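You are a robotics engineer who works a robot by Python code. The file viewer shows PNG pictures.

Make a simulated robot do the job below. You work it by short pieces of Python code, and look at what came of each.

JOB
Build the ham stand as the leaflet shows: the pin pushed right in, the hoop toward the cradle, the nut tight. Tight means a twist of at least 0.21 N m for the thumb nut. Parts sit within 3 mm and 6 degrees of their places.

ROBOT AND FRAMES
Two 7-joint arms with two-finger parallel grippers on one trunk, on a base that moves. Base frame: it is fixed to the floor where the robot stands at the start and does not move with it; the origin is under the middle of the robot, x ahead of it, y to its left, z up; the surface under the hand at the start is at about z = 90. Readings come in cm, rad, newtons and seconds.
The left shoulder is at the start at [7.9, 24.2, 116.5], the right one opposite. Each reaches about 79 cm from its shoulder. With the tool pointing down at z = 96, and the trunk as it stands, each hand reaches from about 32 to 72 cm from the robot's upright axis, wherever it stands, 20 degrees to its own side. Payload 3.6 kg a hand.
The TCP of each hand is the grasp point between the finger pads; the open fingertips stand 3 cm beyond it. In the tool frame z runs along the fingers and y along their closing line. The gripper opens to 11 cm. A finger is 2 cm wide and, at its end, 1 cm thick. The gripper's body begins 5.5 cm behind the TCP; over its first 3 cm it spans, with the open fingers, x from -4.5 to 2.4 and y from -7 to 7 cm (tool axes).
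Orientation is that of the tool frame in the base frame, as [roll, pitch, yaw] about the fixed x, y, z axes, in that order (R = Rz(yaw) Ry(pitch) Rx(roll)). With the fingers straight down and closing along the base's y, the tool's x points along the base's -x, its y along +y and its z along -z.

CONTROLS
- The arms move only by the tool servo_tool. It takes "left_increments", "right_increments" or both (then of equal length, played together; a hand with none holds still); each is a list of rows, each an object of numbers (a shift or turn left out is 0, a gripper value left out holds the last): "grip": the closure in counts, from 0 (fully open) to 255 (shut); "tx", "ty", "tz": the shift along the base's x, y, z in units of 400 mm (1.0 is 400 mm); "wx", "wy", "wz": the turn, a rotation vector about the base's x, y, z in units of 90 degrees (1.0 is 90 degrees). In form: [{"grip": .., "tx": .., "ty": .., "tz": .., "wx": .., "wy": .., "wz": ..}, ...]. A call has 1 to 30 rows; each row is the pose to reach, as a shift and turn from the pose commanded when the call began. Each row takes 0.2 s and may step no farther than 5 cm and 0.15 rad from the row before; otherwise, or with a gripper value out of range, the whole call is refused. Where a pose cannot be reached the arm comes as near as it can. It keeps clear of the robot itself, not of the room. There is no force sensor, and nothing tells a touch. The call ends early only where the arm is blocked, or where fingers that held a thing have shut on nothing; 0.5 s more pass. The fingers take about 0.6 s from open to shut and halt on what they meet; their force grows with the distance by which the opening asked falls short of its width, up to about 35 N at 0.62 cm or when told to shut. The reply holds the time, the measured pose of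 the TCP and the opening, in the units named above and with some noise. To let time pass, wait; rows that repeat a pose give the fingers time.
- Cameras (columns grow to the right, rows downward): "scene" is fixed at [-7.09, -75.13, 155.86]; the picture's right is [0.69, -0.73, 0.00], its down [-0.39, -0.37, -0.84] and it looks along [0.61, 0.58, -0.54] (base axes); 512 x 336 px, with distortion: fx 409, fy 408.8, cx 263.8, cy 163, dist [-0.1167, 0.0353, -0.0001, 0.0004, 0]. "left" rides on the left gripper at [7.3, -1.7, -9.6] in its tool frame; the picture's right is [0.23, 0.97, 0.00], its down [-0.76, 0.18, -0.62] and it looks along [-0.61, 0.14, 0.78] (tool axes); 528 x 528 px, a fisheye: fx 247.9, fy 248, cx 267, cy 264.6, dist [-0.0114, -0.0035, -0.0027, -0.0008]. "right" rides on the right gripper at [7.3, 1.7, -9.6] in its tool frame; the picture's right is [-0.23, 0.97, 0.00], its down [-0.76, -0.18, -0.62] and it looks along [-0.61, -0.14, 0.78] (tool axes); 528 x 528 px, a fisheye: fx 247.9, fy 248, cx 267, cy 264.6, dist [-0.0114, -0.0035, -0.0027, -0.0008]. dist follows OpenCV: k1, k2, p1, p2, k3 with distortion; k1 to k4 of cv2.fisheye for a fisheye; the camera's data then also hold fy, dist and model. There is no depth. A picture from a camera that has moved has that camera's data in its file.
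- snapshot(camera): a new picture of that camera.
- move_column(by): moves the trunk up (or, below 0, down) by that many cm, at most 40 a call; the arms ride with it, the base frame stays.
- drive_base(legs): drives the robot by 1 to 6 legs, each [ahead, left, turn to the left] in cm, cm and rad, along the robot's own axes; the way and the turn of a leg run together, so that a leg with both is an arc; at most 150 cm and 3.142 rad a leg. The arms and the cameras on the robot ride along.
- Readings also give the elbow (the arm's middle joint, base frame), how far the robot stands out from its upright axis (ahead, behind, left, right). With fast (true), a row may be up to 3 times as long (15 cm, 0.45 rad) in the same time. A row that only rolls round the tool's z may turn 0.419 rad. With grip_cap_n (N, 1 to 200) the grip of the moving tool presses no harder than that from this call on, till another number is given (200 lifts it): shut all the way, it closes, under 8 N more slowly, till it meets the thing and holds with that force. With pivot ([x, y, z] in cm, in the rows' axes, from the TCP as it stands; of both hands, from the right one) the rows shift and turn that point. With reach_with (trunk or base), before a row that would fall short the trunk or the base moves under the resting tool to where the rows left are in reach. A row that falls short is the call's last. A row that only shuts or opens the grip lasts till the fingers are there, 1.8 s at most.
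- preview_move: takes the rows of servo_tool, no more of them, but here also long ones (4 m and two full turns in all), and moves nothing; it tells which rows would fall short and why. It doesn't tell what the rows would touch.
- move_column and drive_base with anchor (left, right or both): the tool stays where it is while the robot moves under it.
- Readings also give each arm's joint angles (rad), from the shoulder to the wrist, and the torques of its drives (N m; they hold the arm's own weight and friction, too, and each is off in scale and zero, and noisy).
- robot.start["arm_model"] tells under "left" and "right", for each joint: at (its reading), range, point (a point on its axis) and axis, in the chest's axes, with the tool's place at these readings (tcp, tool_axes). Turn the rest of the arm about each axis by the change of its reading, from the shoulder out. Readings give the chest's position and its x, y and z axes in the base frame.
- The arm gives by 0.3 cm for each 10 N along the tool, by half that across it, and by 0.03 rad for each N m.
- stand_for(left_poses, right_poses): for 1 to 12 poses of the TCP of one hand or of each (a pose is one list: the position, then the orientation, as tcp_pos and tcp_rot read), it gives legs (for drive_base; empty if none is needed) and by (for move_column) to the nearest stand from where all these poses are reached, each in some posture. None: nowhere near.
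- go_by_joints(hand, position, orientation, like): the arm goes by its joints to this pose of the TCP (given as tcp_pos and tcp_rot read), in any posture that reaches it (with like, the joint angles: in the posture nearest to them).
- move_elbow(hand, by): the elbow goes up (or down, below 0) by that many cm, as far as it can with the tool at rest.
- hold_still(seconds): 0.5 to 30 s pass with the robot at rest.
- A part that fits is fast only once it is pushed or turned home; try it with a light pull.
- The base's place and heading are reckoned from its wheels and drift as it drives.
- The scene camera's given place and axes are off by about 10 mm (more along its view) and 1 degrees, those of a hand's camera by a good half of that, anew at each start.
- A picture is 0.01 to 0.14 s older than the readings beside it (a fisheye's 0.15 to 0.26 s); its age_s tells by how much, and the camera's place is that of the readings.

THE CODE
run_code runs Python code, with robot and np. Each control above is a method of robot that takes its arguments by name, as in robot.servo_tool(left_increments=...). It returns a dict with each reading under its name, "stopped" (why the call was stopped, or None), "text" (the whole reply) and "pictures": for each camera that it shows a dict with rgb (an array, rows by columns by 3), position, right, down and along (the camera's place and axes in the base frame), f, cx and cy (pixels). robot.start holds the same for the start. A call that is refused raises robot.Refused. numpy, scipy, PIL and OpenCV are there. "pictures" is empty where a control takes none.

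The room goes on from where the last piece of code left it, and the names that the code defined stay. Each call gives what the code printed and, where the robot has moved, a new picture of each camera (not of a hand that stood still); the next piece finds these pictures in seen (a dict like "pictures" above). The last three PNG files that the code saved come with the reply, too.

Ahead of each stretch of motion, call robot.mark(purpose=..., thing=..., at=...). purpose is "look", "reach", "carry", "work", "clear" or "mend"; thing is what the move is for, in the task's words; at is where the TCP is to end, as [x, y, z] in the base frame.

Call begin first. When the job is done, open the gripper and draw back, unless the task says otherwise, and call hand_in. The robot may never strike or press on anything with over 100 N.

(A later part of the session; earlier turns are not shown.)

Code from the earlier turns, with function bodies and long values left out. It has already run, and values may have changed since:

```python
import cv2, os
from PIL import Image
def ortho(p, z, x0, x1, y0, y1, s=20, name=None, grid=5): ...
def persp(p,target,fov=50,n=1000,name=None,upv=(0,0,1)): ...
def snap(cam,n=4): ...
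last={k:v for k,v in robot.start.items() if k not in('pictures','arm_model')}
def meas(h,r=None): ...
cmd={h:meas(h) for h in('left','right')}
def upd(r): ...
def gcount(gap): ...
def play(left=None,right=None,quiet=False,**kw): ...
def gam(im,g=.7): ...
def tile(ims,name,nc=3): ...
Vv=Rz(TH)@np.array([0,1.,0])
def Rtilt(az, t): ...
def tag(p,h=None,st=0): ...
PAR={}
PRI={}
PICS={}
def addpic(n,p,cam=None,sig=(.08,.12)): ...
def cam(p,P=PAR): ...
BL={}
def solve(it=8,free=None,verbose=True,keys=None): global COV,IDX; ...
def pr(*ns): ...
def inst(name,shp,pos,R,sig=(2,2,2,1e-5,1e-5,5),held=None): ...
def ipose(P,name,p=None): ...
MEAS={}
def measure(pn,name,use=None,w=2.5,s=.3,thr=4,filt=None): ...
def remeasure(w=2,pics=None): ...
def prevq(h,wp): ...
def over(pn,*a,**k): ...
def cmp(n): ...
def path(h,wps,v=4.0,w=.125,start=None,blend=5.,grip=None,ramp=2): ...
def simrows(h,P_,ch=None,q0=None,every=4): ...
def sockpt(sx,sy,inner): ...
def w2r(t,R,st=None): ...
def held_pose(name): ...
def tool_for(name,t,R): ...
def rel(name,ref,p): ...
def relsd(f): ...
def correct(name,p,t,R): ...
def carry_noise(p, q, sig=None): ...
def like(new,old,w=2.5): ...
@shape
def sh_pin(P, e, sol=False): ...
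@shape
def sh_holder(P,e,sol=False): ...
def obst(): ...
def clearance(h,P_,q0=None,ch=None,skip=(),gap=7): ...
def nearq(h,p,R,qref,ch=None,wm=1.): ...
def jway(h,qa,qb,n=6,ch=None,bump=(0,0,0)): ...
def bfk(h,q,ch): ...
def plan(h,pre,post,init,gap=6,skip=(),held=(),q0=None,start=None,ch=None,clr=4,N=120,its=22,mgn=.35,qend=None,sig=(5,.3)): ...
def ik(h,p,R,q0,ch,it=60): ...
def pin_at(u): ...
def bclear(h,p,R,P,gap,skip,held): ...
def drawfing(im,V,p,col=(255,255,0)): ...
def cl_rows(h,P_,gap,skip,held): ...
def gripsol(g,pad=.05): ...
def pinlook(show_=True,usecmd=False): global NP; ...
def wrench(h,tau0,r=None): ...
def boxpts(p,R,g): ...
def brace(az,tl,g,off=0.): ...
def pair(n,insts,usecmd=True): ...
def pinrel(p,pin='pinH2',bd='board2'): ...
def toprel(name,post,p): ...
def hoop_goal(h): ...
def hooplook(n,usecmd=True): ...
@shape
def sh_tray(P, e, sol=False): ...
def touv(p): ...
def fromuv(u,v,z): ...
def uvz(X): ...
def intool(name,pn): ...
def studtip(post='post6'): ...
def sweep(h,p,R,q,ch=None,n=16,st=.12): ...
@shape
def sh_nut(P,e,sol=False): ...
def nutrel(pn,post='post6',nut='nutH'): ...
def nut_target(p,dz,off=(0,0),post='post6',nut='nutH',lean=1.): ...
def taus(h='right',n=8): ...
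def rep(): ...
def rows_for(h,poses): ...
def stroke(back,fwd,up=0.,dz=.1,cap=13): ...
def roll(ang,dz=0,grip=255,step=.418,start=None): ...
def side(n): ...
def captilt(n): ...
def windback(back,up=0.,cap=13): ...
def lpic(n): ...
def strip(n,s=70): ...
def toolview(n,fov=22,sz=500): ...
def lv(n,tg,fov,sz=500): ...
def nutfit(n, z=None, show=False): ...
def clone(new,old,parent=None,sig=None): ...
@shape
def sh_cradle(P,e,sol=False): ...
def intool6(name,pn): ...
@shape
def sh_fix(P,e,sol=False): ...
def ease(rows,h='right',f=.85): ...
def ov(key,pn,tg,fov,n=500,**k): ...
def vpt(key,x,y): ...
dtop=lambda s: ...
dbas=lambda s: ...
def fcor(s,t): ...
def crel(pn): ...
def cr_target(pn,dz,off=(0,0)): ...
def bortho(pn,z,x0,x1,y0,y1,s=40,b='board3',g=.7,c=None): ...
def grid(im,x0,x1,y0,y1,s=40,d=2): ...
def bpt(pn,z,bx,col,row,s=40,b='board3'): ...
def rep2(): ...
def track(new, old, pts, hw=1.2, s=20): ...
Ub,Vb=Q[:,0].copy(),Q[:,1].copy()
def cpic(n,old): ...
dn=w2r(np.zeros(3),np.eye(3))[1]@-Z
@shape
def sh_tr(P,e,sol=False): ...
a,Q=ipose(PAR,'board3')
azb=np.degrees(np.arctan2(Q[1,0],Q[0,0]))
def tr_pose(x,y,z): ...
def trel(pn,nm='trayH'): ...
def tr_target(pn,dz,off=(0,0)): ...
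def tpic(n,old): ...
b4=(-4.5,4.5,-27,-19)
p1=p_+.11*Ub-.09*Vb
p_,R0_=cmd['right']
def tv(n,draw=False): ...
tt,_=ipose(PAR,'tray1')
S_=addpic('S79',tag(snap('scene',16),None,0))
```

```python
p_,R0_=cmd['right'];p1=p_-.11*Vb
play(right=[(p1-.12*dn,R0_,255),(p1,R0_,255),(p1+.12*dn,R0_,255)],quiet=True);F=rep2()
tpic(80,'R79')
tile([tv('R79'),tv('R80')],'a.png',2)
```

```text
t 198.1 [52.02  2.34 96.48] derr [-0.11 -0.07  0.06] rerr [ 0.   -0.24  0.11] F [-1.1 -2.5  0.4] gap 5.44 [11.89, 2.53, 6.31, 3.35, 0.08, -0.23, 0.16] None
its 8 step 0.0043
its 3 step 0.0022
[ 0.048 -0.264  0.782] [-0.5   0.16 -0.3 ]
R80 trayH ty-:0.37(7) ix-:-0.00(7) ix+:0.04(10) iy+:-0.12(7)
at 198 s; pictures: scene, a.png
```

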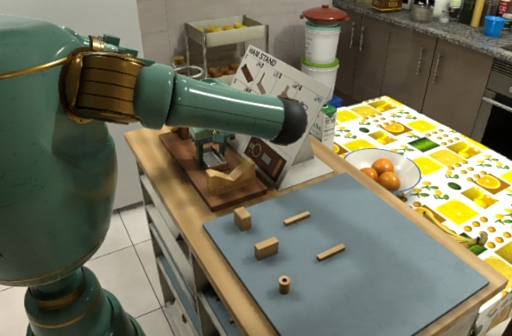

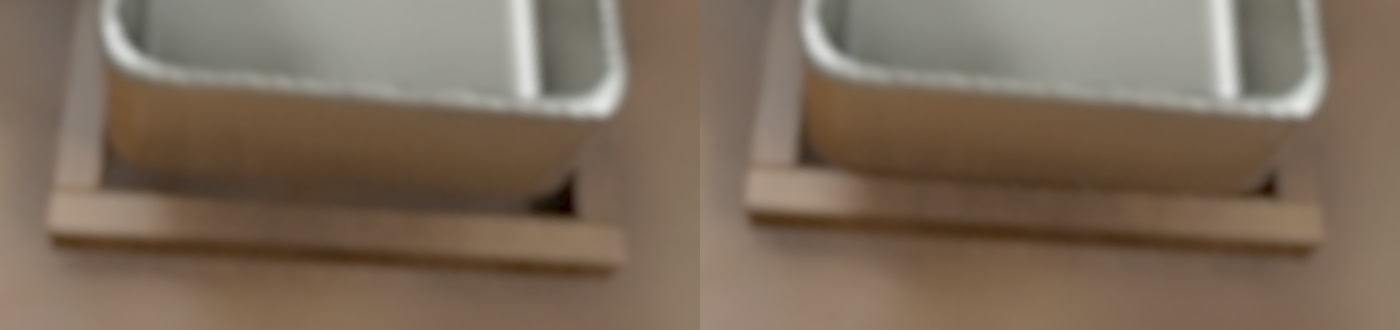

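```python
p_,R0_=cmd['right'];p1=p_+.04*Vb
play(right=[(p_+.3*dn,R0_,255),(p1+.55*dn,R0_,255),(p1+.7*dn,R0_,255)],quiet=True);F=rep2()
tpic(81,'R80')
S_=addpic('S81',tag(snap('scene',16),None,0));S_['insts']=['board3','fix3','cradle1','trayH'];S_['with']='R81'
tile([over('R81',a+Q@[0,-21,1],60,700,upv=Vv),over('S81',a+Q@[0,-20,1],8,700,draw=False,g=.55)],'a.png',2)
```

```text
t 198.9 [52.17  2.3  96.26] derr [ 0.03 -0.15  0.54] rerr [ 0.05 -0.08 -0.03] F [ -1.4   0.6 -10. ] gap 5.44 [7.82, 1.97, 3.57, 3.01, 0.21, 0.11, 0.08] None
its 8 step 0.0049
its 6 step 0.0027
[ 0.047 -0.228  0.419] [-0.44  0.23 -0.25]
R81 trayH ty-:0.41(7) ix-:-0.01(7) ix+:0.06(10) iy+:-0.15(7)
at 199 s; pictures: scene, a.png
```

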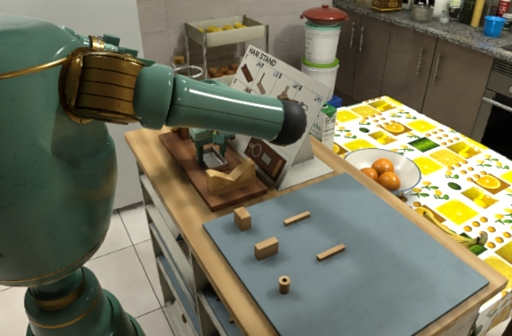

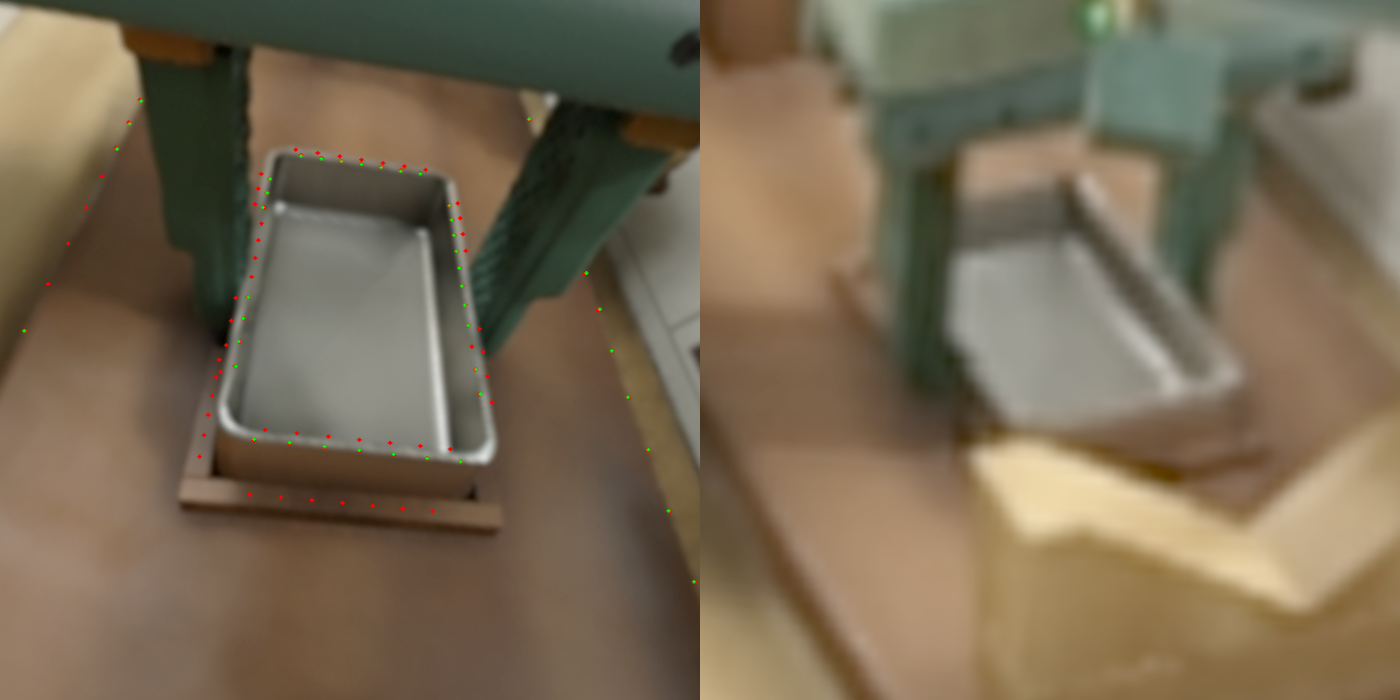

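```python
p_,R0_=cmd['right'];p1=p_-.45*dn
e1=w2r(a+Q@[1,-23.5,14.5],Rtilt(azb-90,-20))
rows=ease(path('right',[(p1+[0,0,5],R0_),e1],v=4,blend=5,grip=gcount(9),start=(p1,R0_)))
q=simrows('right',rows,every=2);cl_rows('right',rows,9,(),());txt=prevq('right',rows);print(txt)
if 'every row' in txt:
    robot.mark(purpose='clear',thing='tray',at=e1[0].round(1).tolist())
    play(right=[(p1,R0_,255),(p1,R0_,gcount(7.))]+rows)
    ALL=['board3','fix3','cradle1','post8','hoop4','nut2','tray2']
    clone('post8','post7','board3');PAR['p_post8'][:]=0;clone('hoop4','hoop3','post8');clone('nut2','nut1','post8');PAR['p_hoop4'][:]=[0,0,23.3,0,0,0]
    inst('tray2','tr',[0,-19.55,.15],np.eye(3),sig=(.3,.3,.4,3,3,3),held='board3')
    R_,L_=pair(82,ALL);carry_noise(L_,PICS['L49'])
    S_=addpic('S82',tag(snap('scene',16),None,0));S_['insts']=ALL;S_['with']='R82'
    tile([over('R82',a+Q@[0,-22,0],85,800,upv=Vv,draw=False),over('S82',a+Q@[0,-20,1],18,800,draw=False,g=.6)],'a.png',2)
```

```text
1 [ 1.11  0.97 -1.33  1.98  1.65 -1.57  0.66] elbow [ 46. -30. 121.] wrist [ 51.  -1. 118.]
   3 [ 1.14  1.16 -1.24  2.14  1.72 -1.49  0.59] elbow [ 44. -35. 124.] wrist [ 51.  -6. 124.]
   5 [ 1.14  1.2  -1.22  2.17  1.74 -1.46  0.56] elbow [ 44. -36. 125.] wrist [ 50.  -7. 125.]
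  rows 6 err 0.001 margin 0.35 maxdq 0.10
[1.9 4.5 7.4 8.5 9.1 9.2]
every row is in reach
t 201.2 stopped None base [3.71, 2.13, 0.502] chest [5.77, 3.17, 130.73]
left [ 45.87  25.95 119.47] err [-0.246  0.086  0.298] rerr [-0.02 -0.3   0.15] gap 10.47 
   q [0.906, 0.435, -0.934, 2.183, 0.75, -1.419, 1.105] tau [11.03, -0.5, 6.0, 2.23, -0.34, 0.44, 0.06] elbow [10.92, 46.04, 112.39]
right [ 51.86  -1.15 106.97] err [-0.238 -0.018  0.185] rerr [-0.05 -0.08  0.14] gap 9.03 
   q [1.138, 1.213, -1.215, 2.187, 1.738, -1.457, 0.567] tau [11.08, 2.38, 6.91, 2.26, 0.08, 0.05, 0.04] elbow [43.56, -35.95, 125.26]
at 201 s; pictures: scene, right, a.png
```

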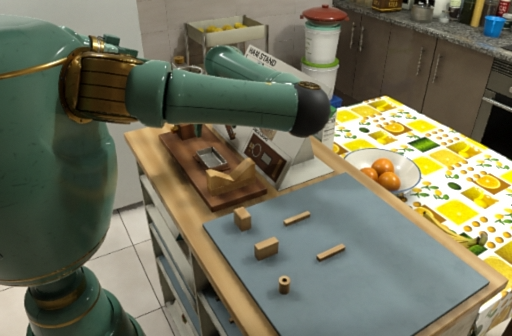

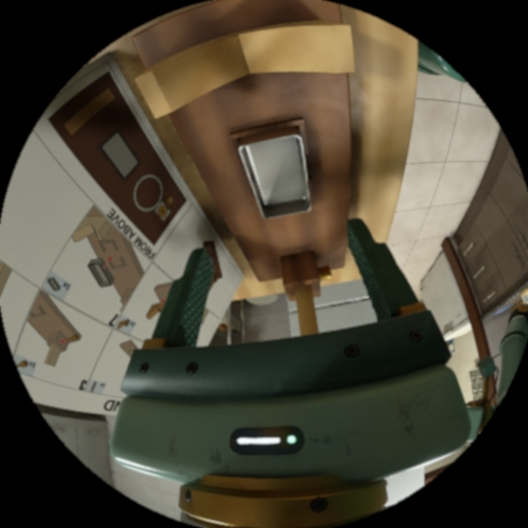

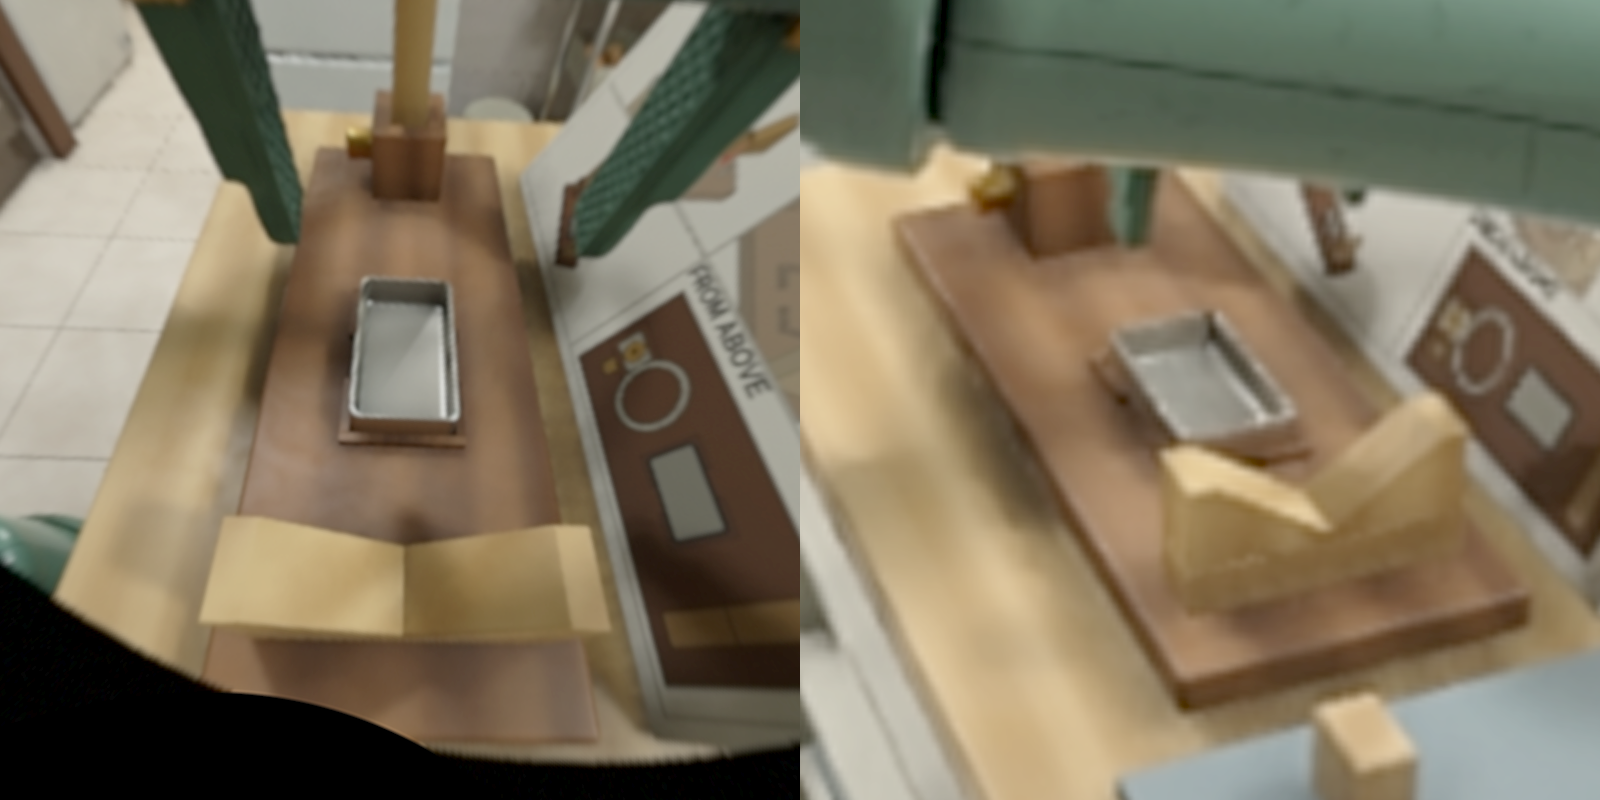

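```python
pr('d_pin','d_sock','d_shole')
measure('R82','tray2','ix|iy\\+|ty-',w=3);measure('R82','board3','tx|ty-|sby-|sv.-',w=2.5);measure('R82','cradle1','m|sl.\\+|te|by-',w=3);measure('R82','post8','v.-',w=2.5)
solve();remeasure(1.5,['R82']);solve();pr('p_tray2','p_cradle1','p_post8','p_board3');print(ipose(PAR,'board')[0])
def pinview(n,b='board3'):
    bb=(-6,5,-3.5,3.5);return grid(bortho(n,PAR['d_shole'][0],*bb,s=60,b=b),*bb,s=60,d=1)
tile([pinview('R61','board2'),pinview('R65','board2'),pinview('R82')],'a.png',3)
a,Q=ipose(PAR,'board3')
tile([over('R82',a+Q@[-1,0,2.7],16,600,draw=False),over('S82',a+Q@[0,-19.5,1],8,600,g=.6)],'b.png',2)
tile([strip(n) for n in('L66','L82')],'c.png',1)
```

```text
@shape
d_pin [1.025 1.814 0.385 4.698] +- [0.004 0.051 0.004 0.02 ]
d_sock [5.356 6.698 4.971 2.642 4.068] +- [0.009 0.011 0.009 0.018 0.013]
d_shole [2.7  0.52] +- [0.018 0.012]
its 8 step 0.0023
its 5 step 0.0015
p_tray2 [ -0.275 -19.361  -0.098   1.292  -0.401  -0.3  ] +- [0.035 0.098 0.107 0.432 0.957 0.341]
p_cradle1 [  0.019 -32.464   0.184   0.09   -0.051   0.052] +- [0.022 0.04  0.066 0.129 0.244 0.07 ]
p_post8 [-0.003  0.007 -0.    -0.462 -0.028 -0.002] +- [0.044 0.05  0.03  0.951 0.361 0.946]
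p_board3 [57.19  21.509 92.158  0.     0.    -0.273] +- [0.103 0.074 0.019 0.    0.    0.129]
[57.052 21.553 92.127]
at 201 s; pictures: a.png, b.png, c.png
```

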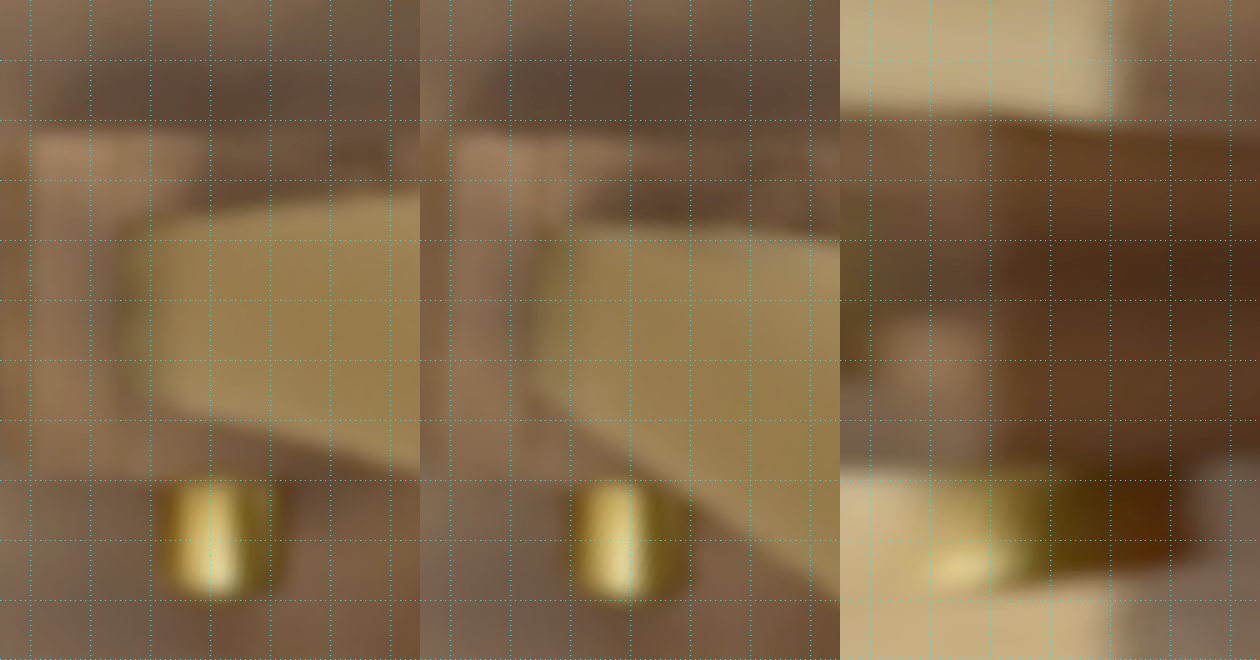

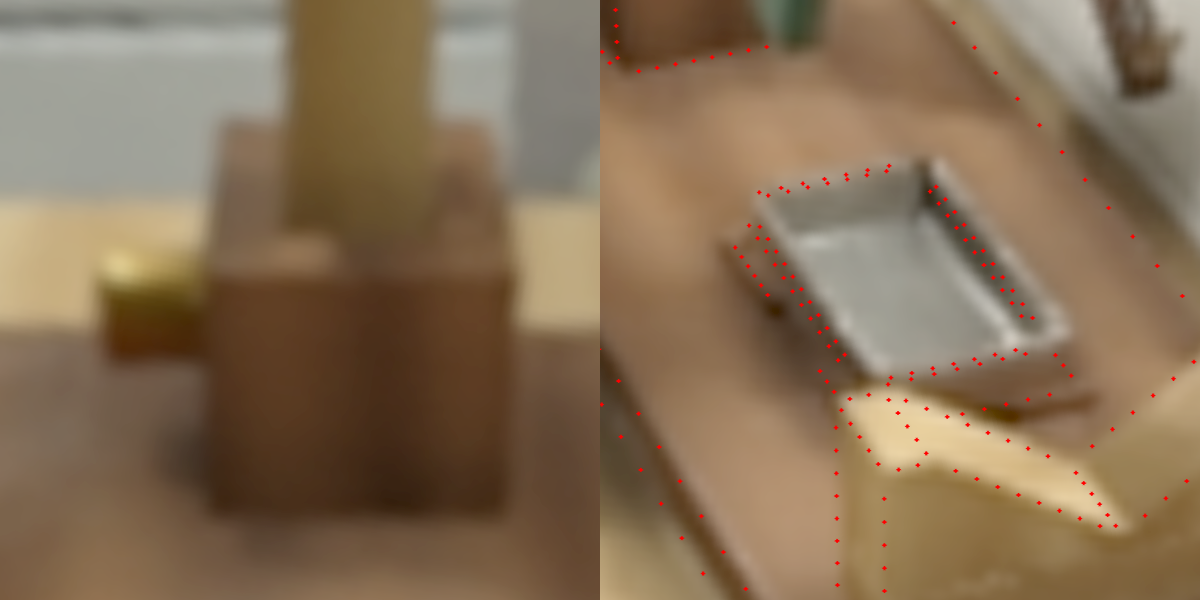

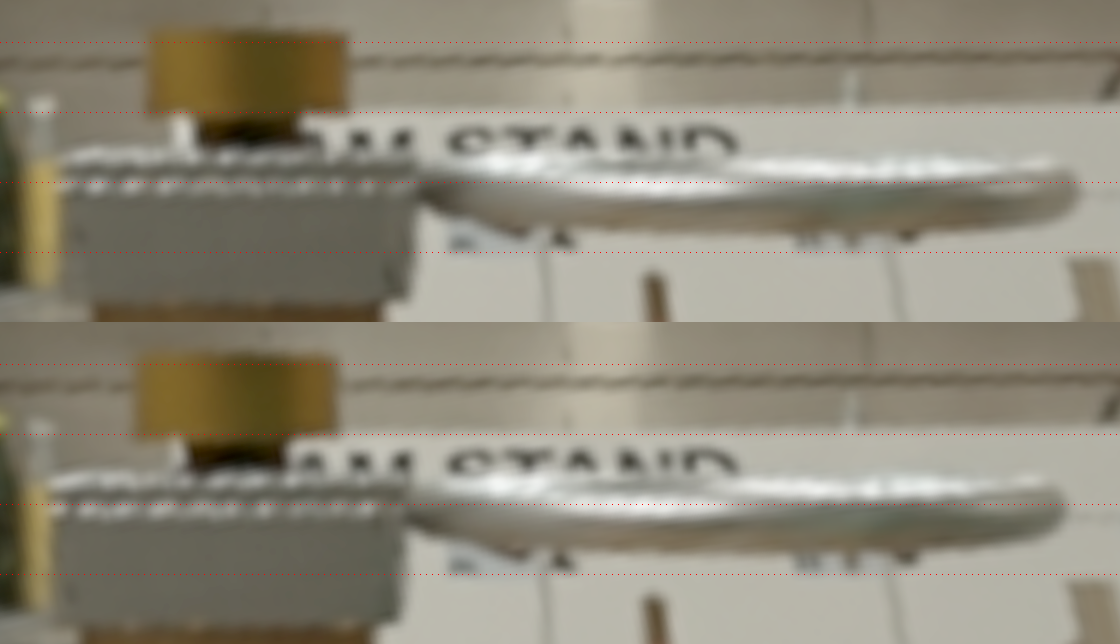

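```python
A=PICS['L77']['rgb'].astype(int);B=PICS['L82']['rgb'].astype(int)
d1=cv2.resize(np.clip(128+2*(B-A),0,255).astype(np.uint8)[:240,80:380][::-1,::-1],(750,600))
A=PICS['S74']['rgb'].astype(int);B=PICS['S82']['rgb'].astype(int)
d2=cv2.resize(np.clip(128+3*(B-A),0,255).astype(np.uint8)[105:225,140:290],(750,600))
tile([d1,d2],'a.png',2)
a,Q=ipose(PAR,'board2')
ims=[]
for n in('R47','R49','R51','R53','R54','R55','R59','R60'):
    c=cam(PICS[n]);print(n,(Q.T@(c['position']-a)).round(1))
    ims.append(over(n,a+Q@[-2.7,0,2.7],12,380,draw=False,upv=Q[:,1],g=.55))
tile(ims,'b.png',4)
print([(k,MEAS[k]['use']) for k in MEAS if 'pin' in k[1]])
```

```text
R47 [-2.4  8.4 39.7]
R49 [-2.3  7.8 37.9]
R51 [-2.4  7.9 37.2]
R53 [-6.7  5.1 37. ]
R54 [-6.2  5.8 37. ]
R55 [-6.3  5.7 36.8]
R59 [-6.4  5.5 36.8]
R60 [-3.   7.7 36.8]
[(('S', 'pin0'), 'top|h'), (('R0', 'pin0'), 'top|h'), (('L0', 'pin0'), 'top|h'), (('R2', 'pin0'), 'top|h'), (('R5', 'pin0'), 'top|h'), (('R15', 'pin0'), 'top|h'), (('R16', 'pin0'), 'top|h'), (('L20', 'pinH'), 's|h|end|und'), (('R20', 'pinH'), 'top'), (('R18', 'pinH'), 'top'), (('R21', 'pinH'), 'top'), (('L21', 'pinH'), 's|h|end|und'), (('R22', 'pinH'), 'top'), (('L22', 'pinH'), 's|h|end|und'), (('R23', 'pinH'), 'top'), (('L23', 'pinH'), 's|h|end|und'), (('R24', 'pinH'), 'top'), (('L24', 'pinH'), 's|h|end|und'), (('R25', 'pinH'), 'top'), (('L25', 'pinH'), 's|h|end|und'), (('R26', 'pinH'), 'top'), (('L26', 'pinH'), 's|h|end|und'), (('L31', 'pinH2'), 's|end'), (('R31', 'pinH2'), 'top')]
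at 201 s; pictures: a.png, b.png
```

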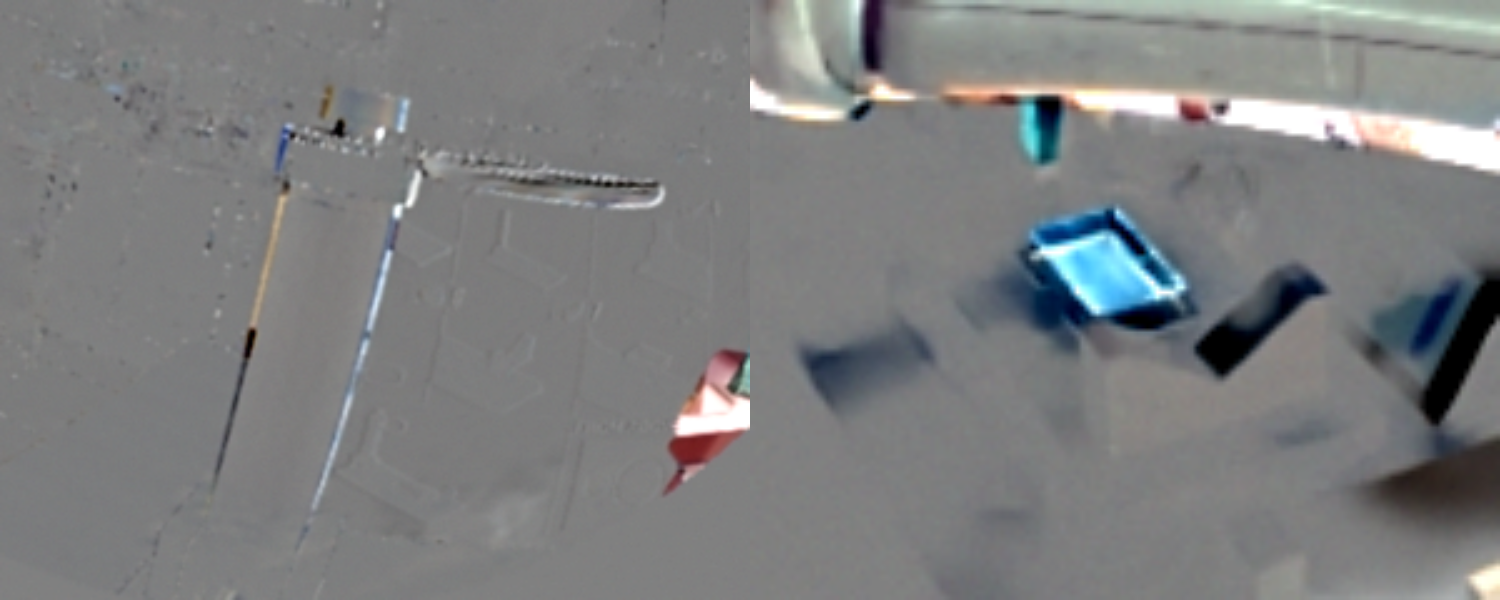

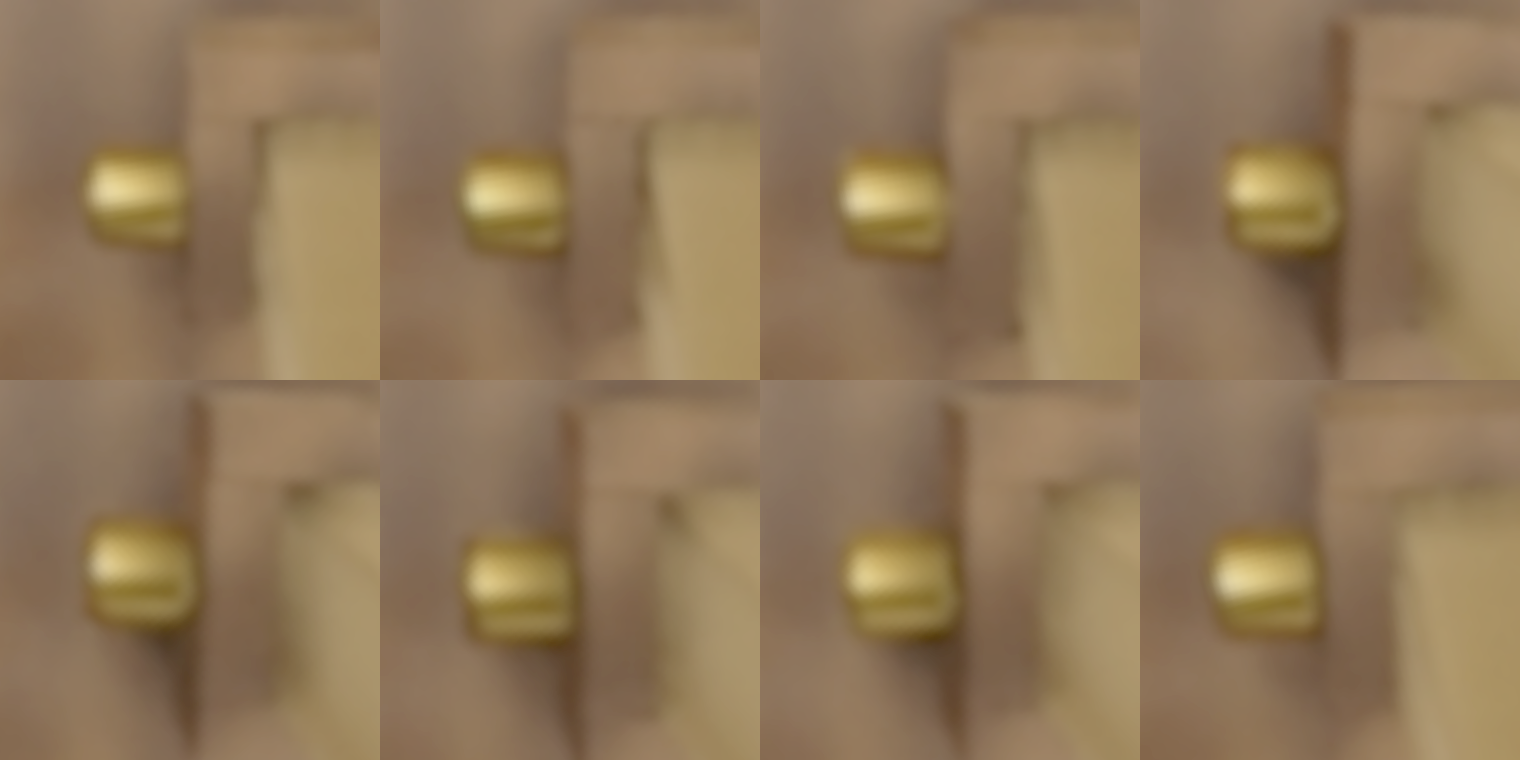

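```python
PAR['p_tray2'][:]=[0,-19.6,.15,0,0,0];measure('R82','tray2','ix|iy\\+|ty-',w=1.3)
# the left camera has not moved since picture 49: tie it to that pose
PICS['L82']['tc']=PICS['L49']['tc'];PAR['n_L82'][:]=PAR['n_L49'];PRI['n_L82']=(PAR['n_L49'].copy(),np.array([.02,.02,.02,.03,.03,.03]))
measure('L82','post8','v',w=2.5);measure('L82','hoop4','v|bx-',w=2.5);measure('L82','nut2','s|cs',w=2.5)
solve();remeasure(1.3,['R82','L82']);solve();pr('p_tray2','p_cradle1','p_post6','p_post8','p_hoop4','p_nut2')
a,Q=ipose(PAR,'board3')
tile([over('R82',a+Q@[0,-20,1],32,700,upv=Vv),over('L82',a+Q@[0,-2,15],75,700)],'a.png',2)
tile([over('S82',a+Q@[0,-19.5,1],8,600,g=.6),over('S81',a+Q@[0,-19.5,1],8,600,g=.6,draw=False)],'b.png',2)
```

```text
its 8 step 0.006
its 5 step 0.0028
p_tray2 [  0.032 -19.597   0.174   0.188  -0.249  -0.048] +- [0.036 0.097 0.106 0.413 0.958 0.349]
p_cradle1 [  0.019 -32.45    0.181   0.077  -0.052   0.05 ] +- [0.022 0.039 0.065 0.129 0.243 0.07 ]
p_post6 [ 0.011 -0.021  0.008  1.028  0.045  0.226] +- [0.026 0.039 0.029 0.11  0.128 0.243]
p_post8 [-0.006 -0.015  0.    -0.274 -0.1    0.334] +- [0.041 0.04  0.03  0.123 0.29  0.471]
p_hoop4 [-0.104  0.119 23.365 -0.362  0.207 -5.689] +- [0.095 0.029 0.062 0.636 0.984 0.966]
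p_nut2 [ 0.012 -0.003 25.001 -0.    -0.007  0.   ] +- [0.03  0.02  0.2   0.196 0.2   0.   ]
at 201 s; pictures: a.png, b.png
```

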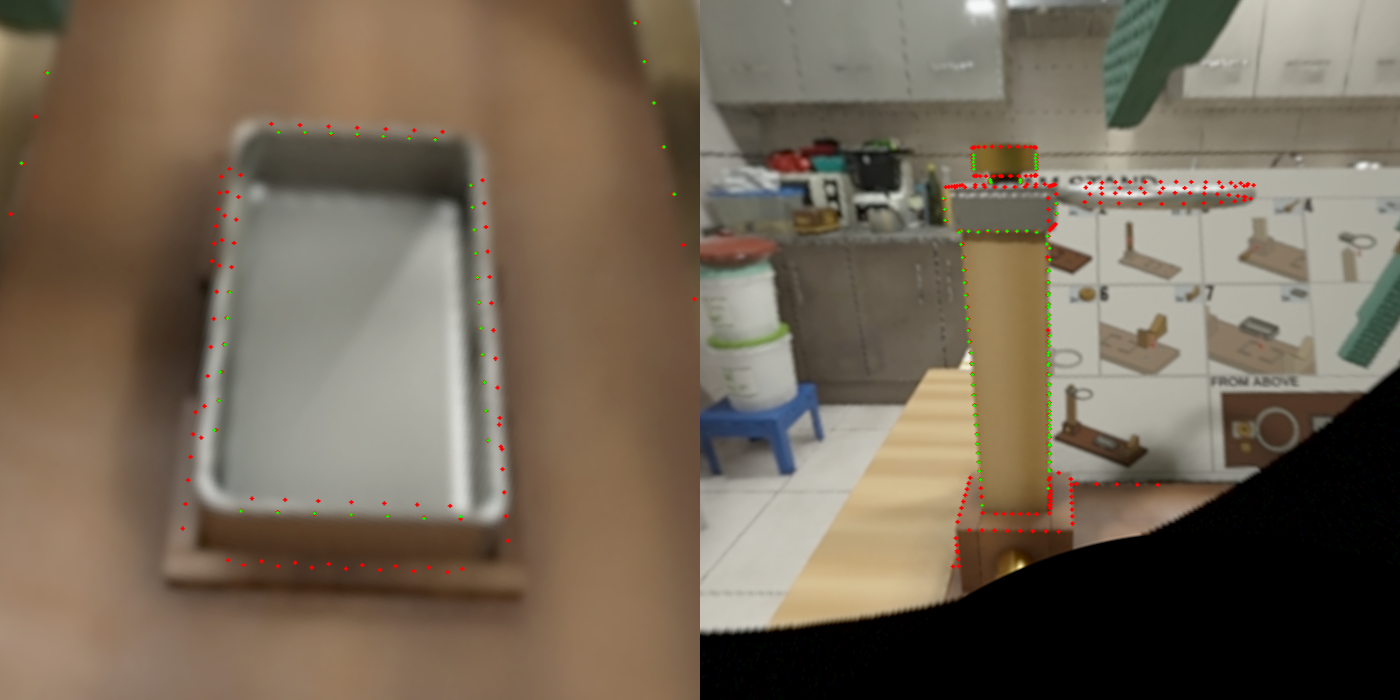

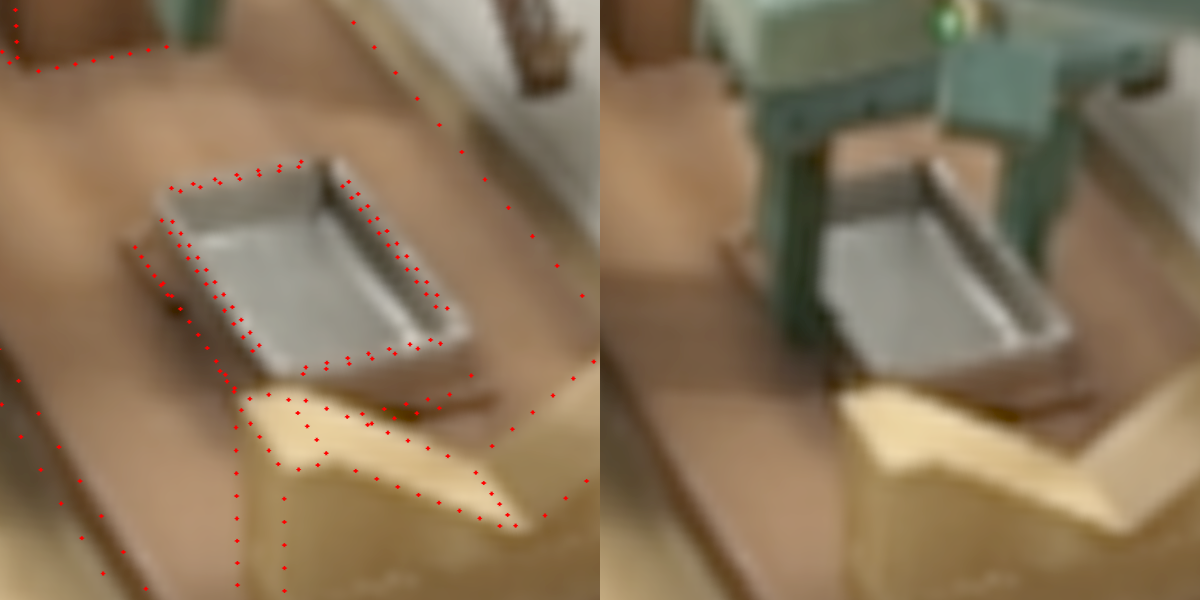

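```python
BL.pop(('L82','edge','hoop4'));MEAS.pop(('L82','hoop4'));PAR['p_hoop4'][:]=[0,0,23.33,0,0,0]
bb=(-6,6,-13,4)
tile([grid(bortho(n,23.05,*bb,s=45,b='board2'),*bb,s=45,d=2) for n in('R63','R65')],'a.png',2)
tile([ortho(PICS[n],0,-90,40,-70,60,s=4,grid=20) for n in('R43','R52','R62','R63','R76','R82')],'b.png',3)
print([(k,v) for k,v in last.items() if 'out' in k or 'reach' in k])
```

```text
[('stands out', [54.5, 31.1, 42.4, 59.4]), ("left joints allow a turn about the tool's z of", [5.76, -2.094]), ("right joints allow a turn about the tool's z of", [2.443, -3.491])]
at 201 s; pictures: a.png, b.png
```

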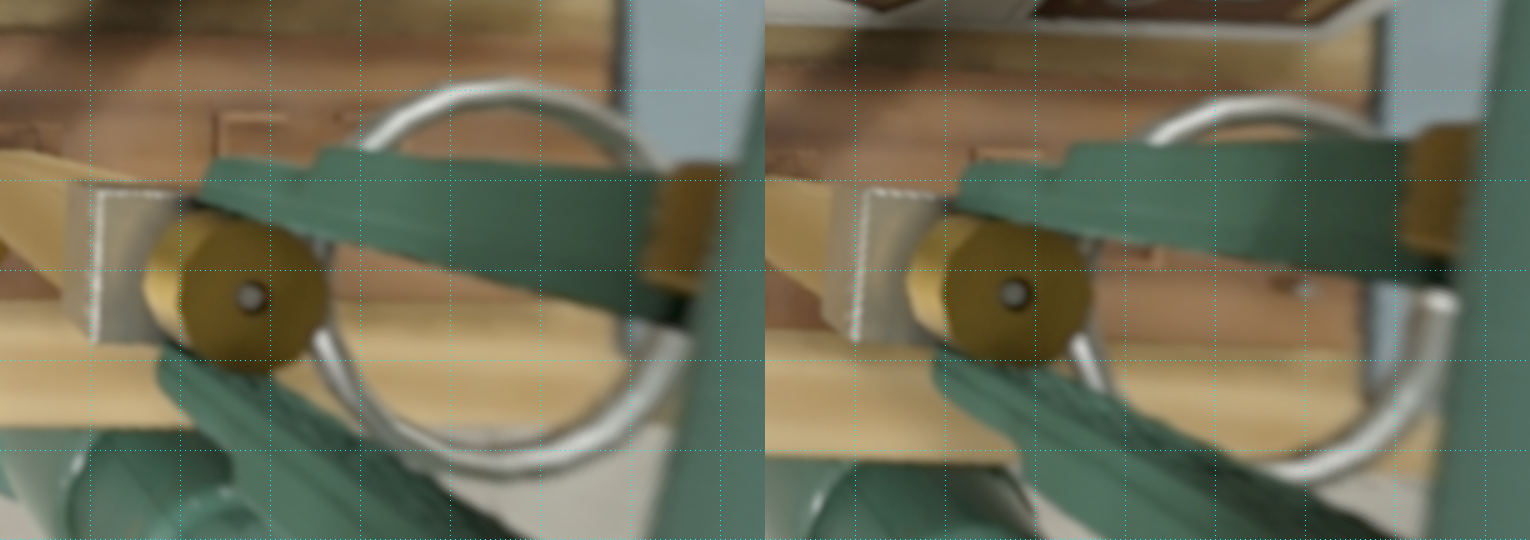

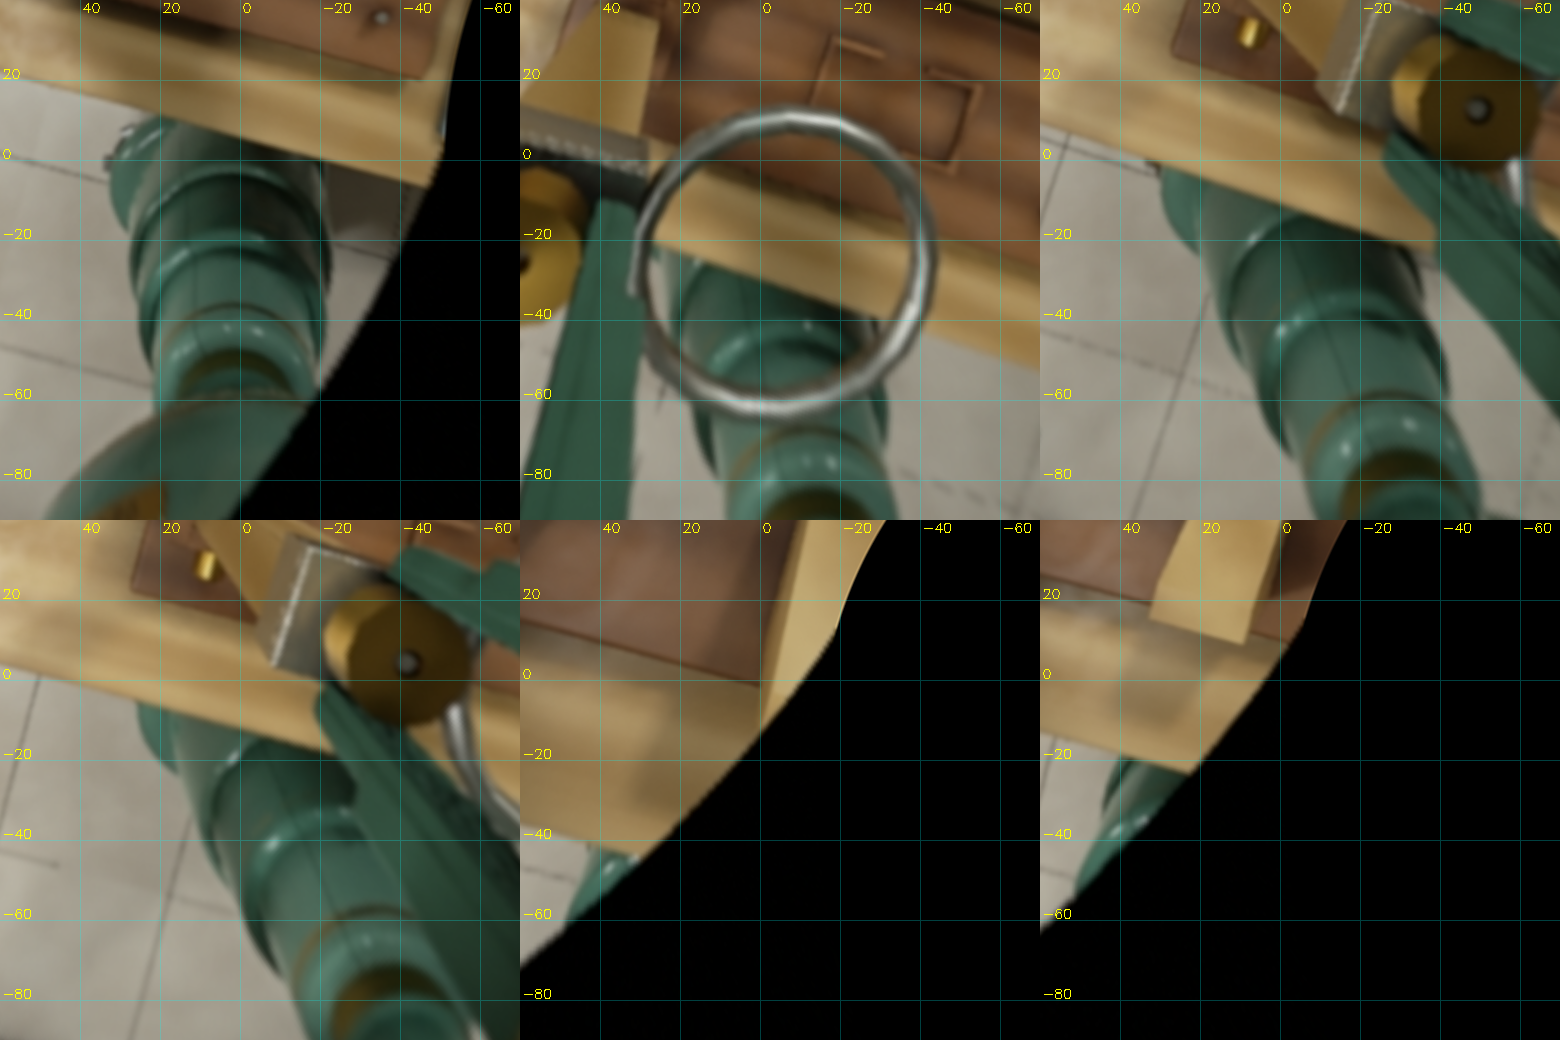

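```python
a,Q=ipose(PAR,'board3')
for n in('S74','S77','S82'): PICS[n]['insts']=ALL
tile([over('S82',a+Q@[0,-4,23],9,600,g=.8,draw=False),over('S82',a+Q@[0,-4,23],9,600,g=.8),over('S77',a+Q@[0,-4,23],9,600,g=.8,draw=False),over('S77',a+Q@[0,-4,23],9,600,g=.8)],'a.png',2)
```

```text
at 201 s; pictures: a.png
```

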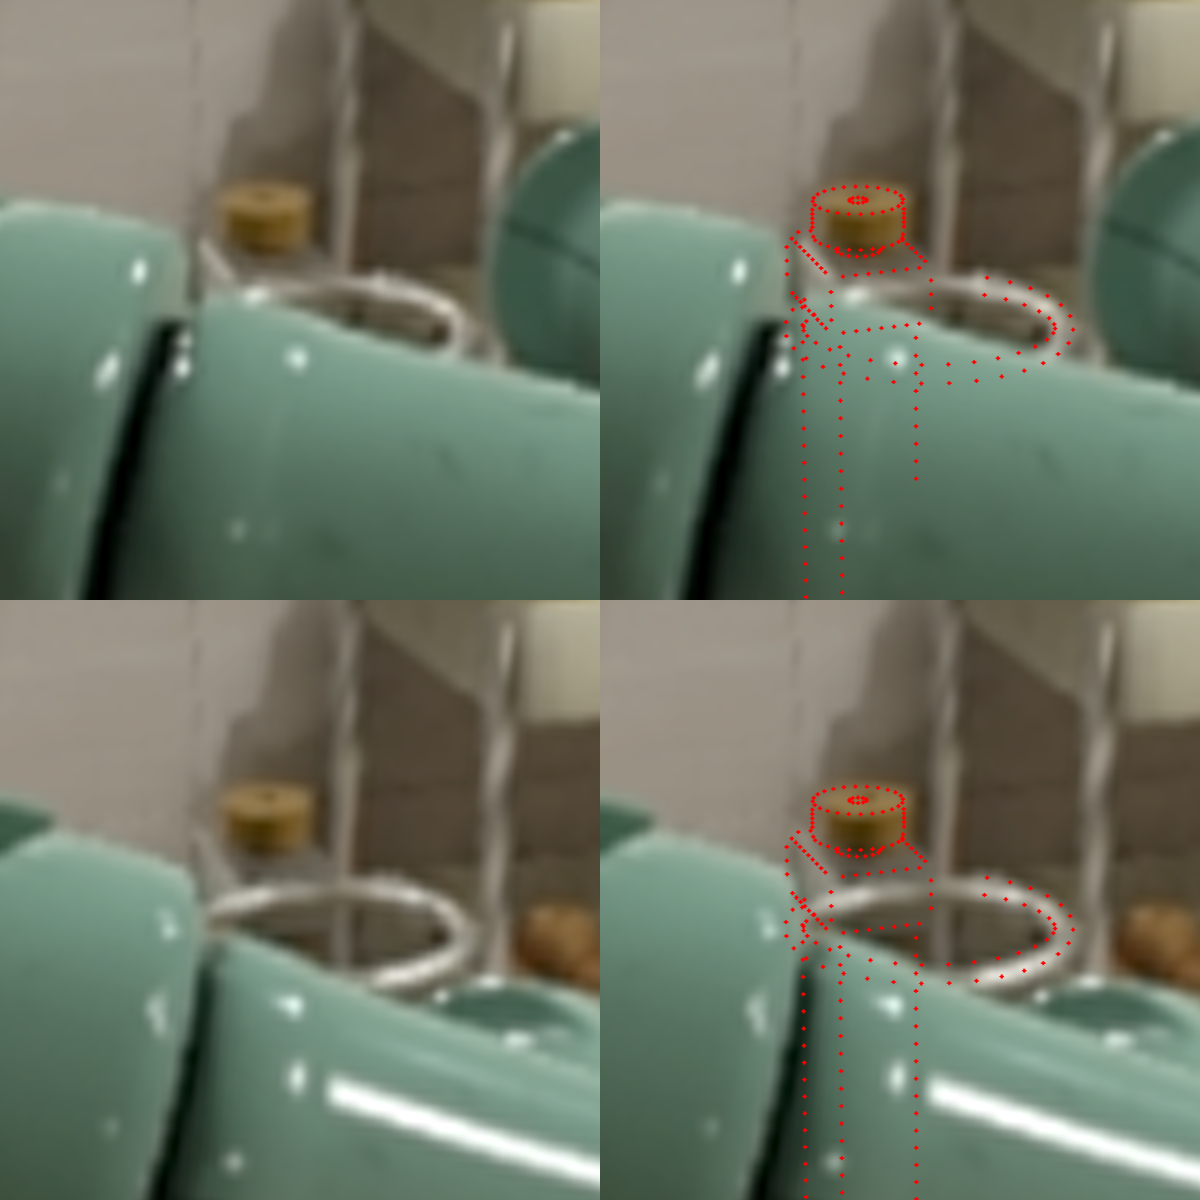

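```python
hd=last['robot x, y, heading'][2]
robot.mark(purpose='clear',thing='ham stand',at=(meas('right')[0]-16*np.array([np.cos(hd),np.sin(hd),0])).round(1).tolist())
r=upd(robot.drive_base(legs=[[-16,0,0]]));print(r['stopped'],r['robot x, y, heading'],meas('right')[0],meas('left')[0],last['right_finger_gap'],last['left_finger_gap'])
s=snap('scene',12);l=snap('left',8)
S0=PICS['S']['rgb']
tile([cv2.resize(S0,None,fx=2.2,fy=2.2,interpolation=cv2.INTER_CUBIC),cv2.resize(s['rgb'],None,fx=2.2,fy=2.2,interpolation=cv2.INTER_CUBIC)],'a.png',1)
Image.fromarray(gam(persp(l,a+Q@[0,-12,12],85,900)['rgb'],.7)).save('b.png')
```

```text
None [-10.18, -5.3, 0.505] [ 37.95  -8.8  106.8 ] [ 31.99  18.32 119.55] 9.03 10.47
at 203 s; pictures: scene, right, left, a.png, b.png
```

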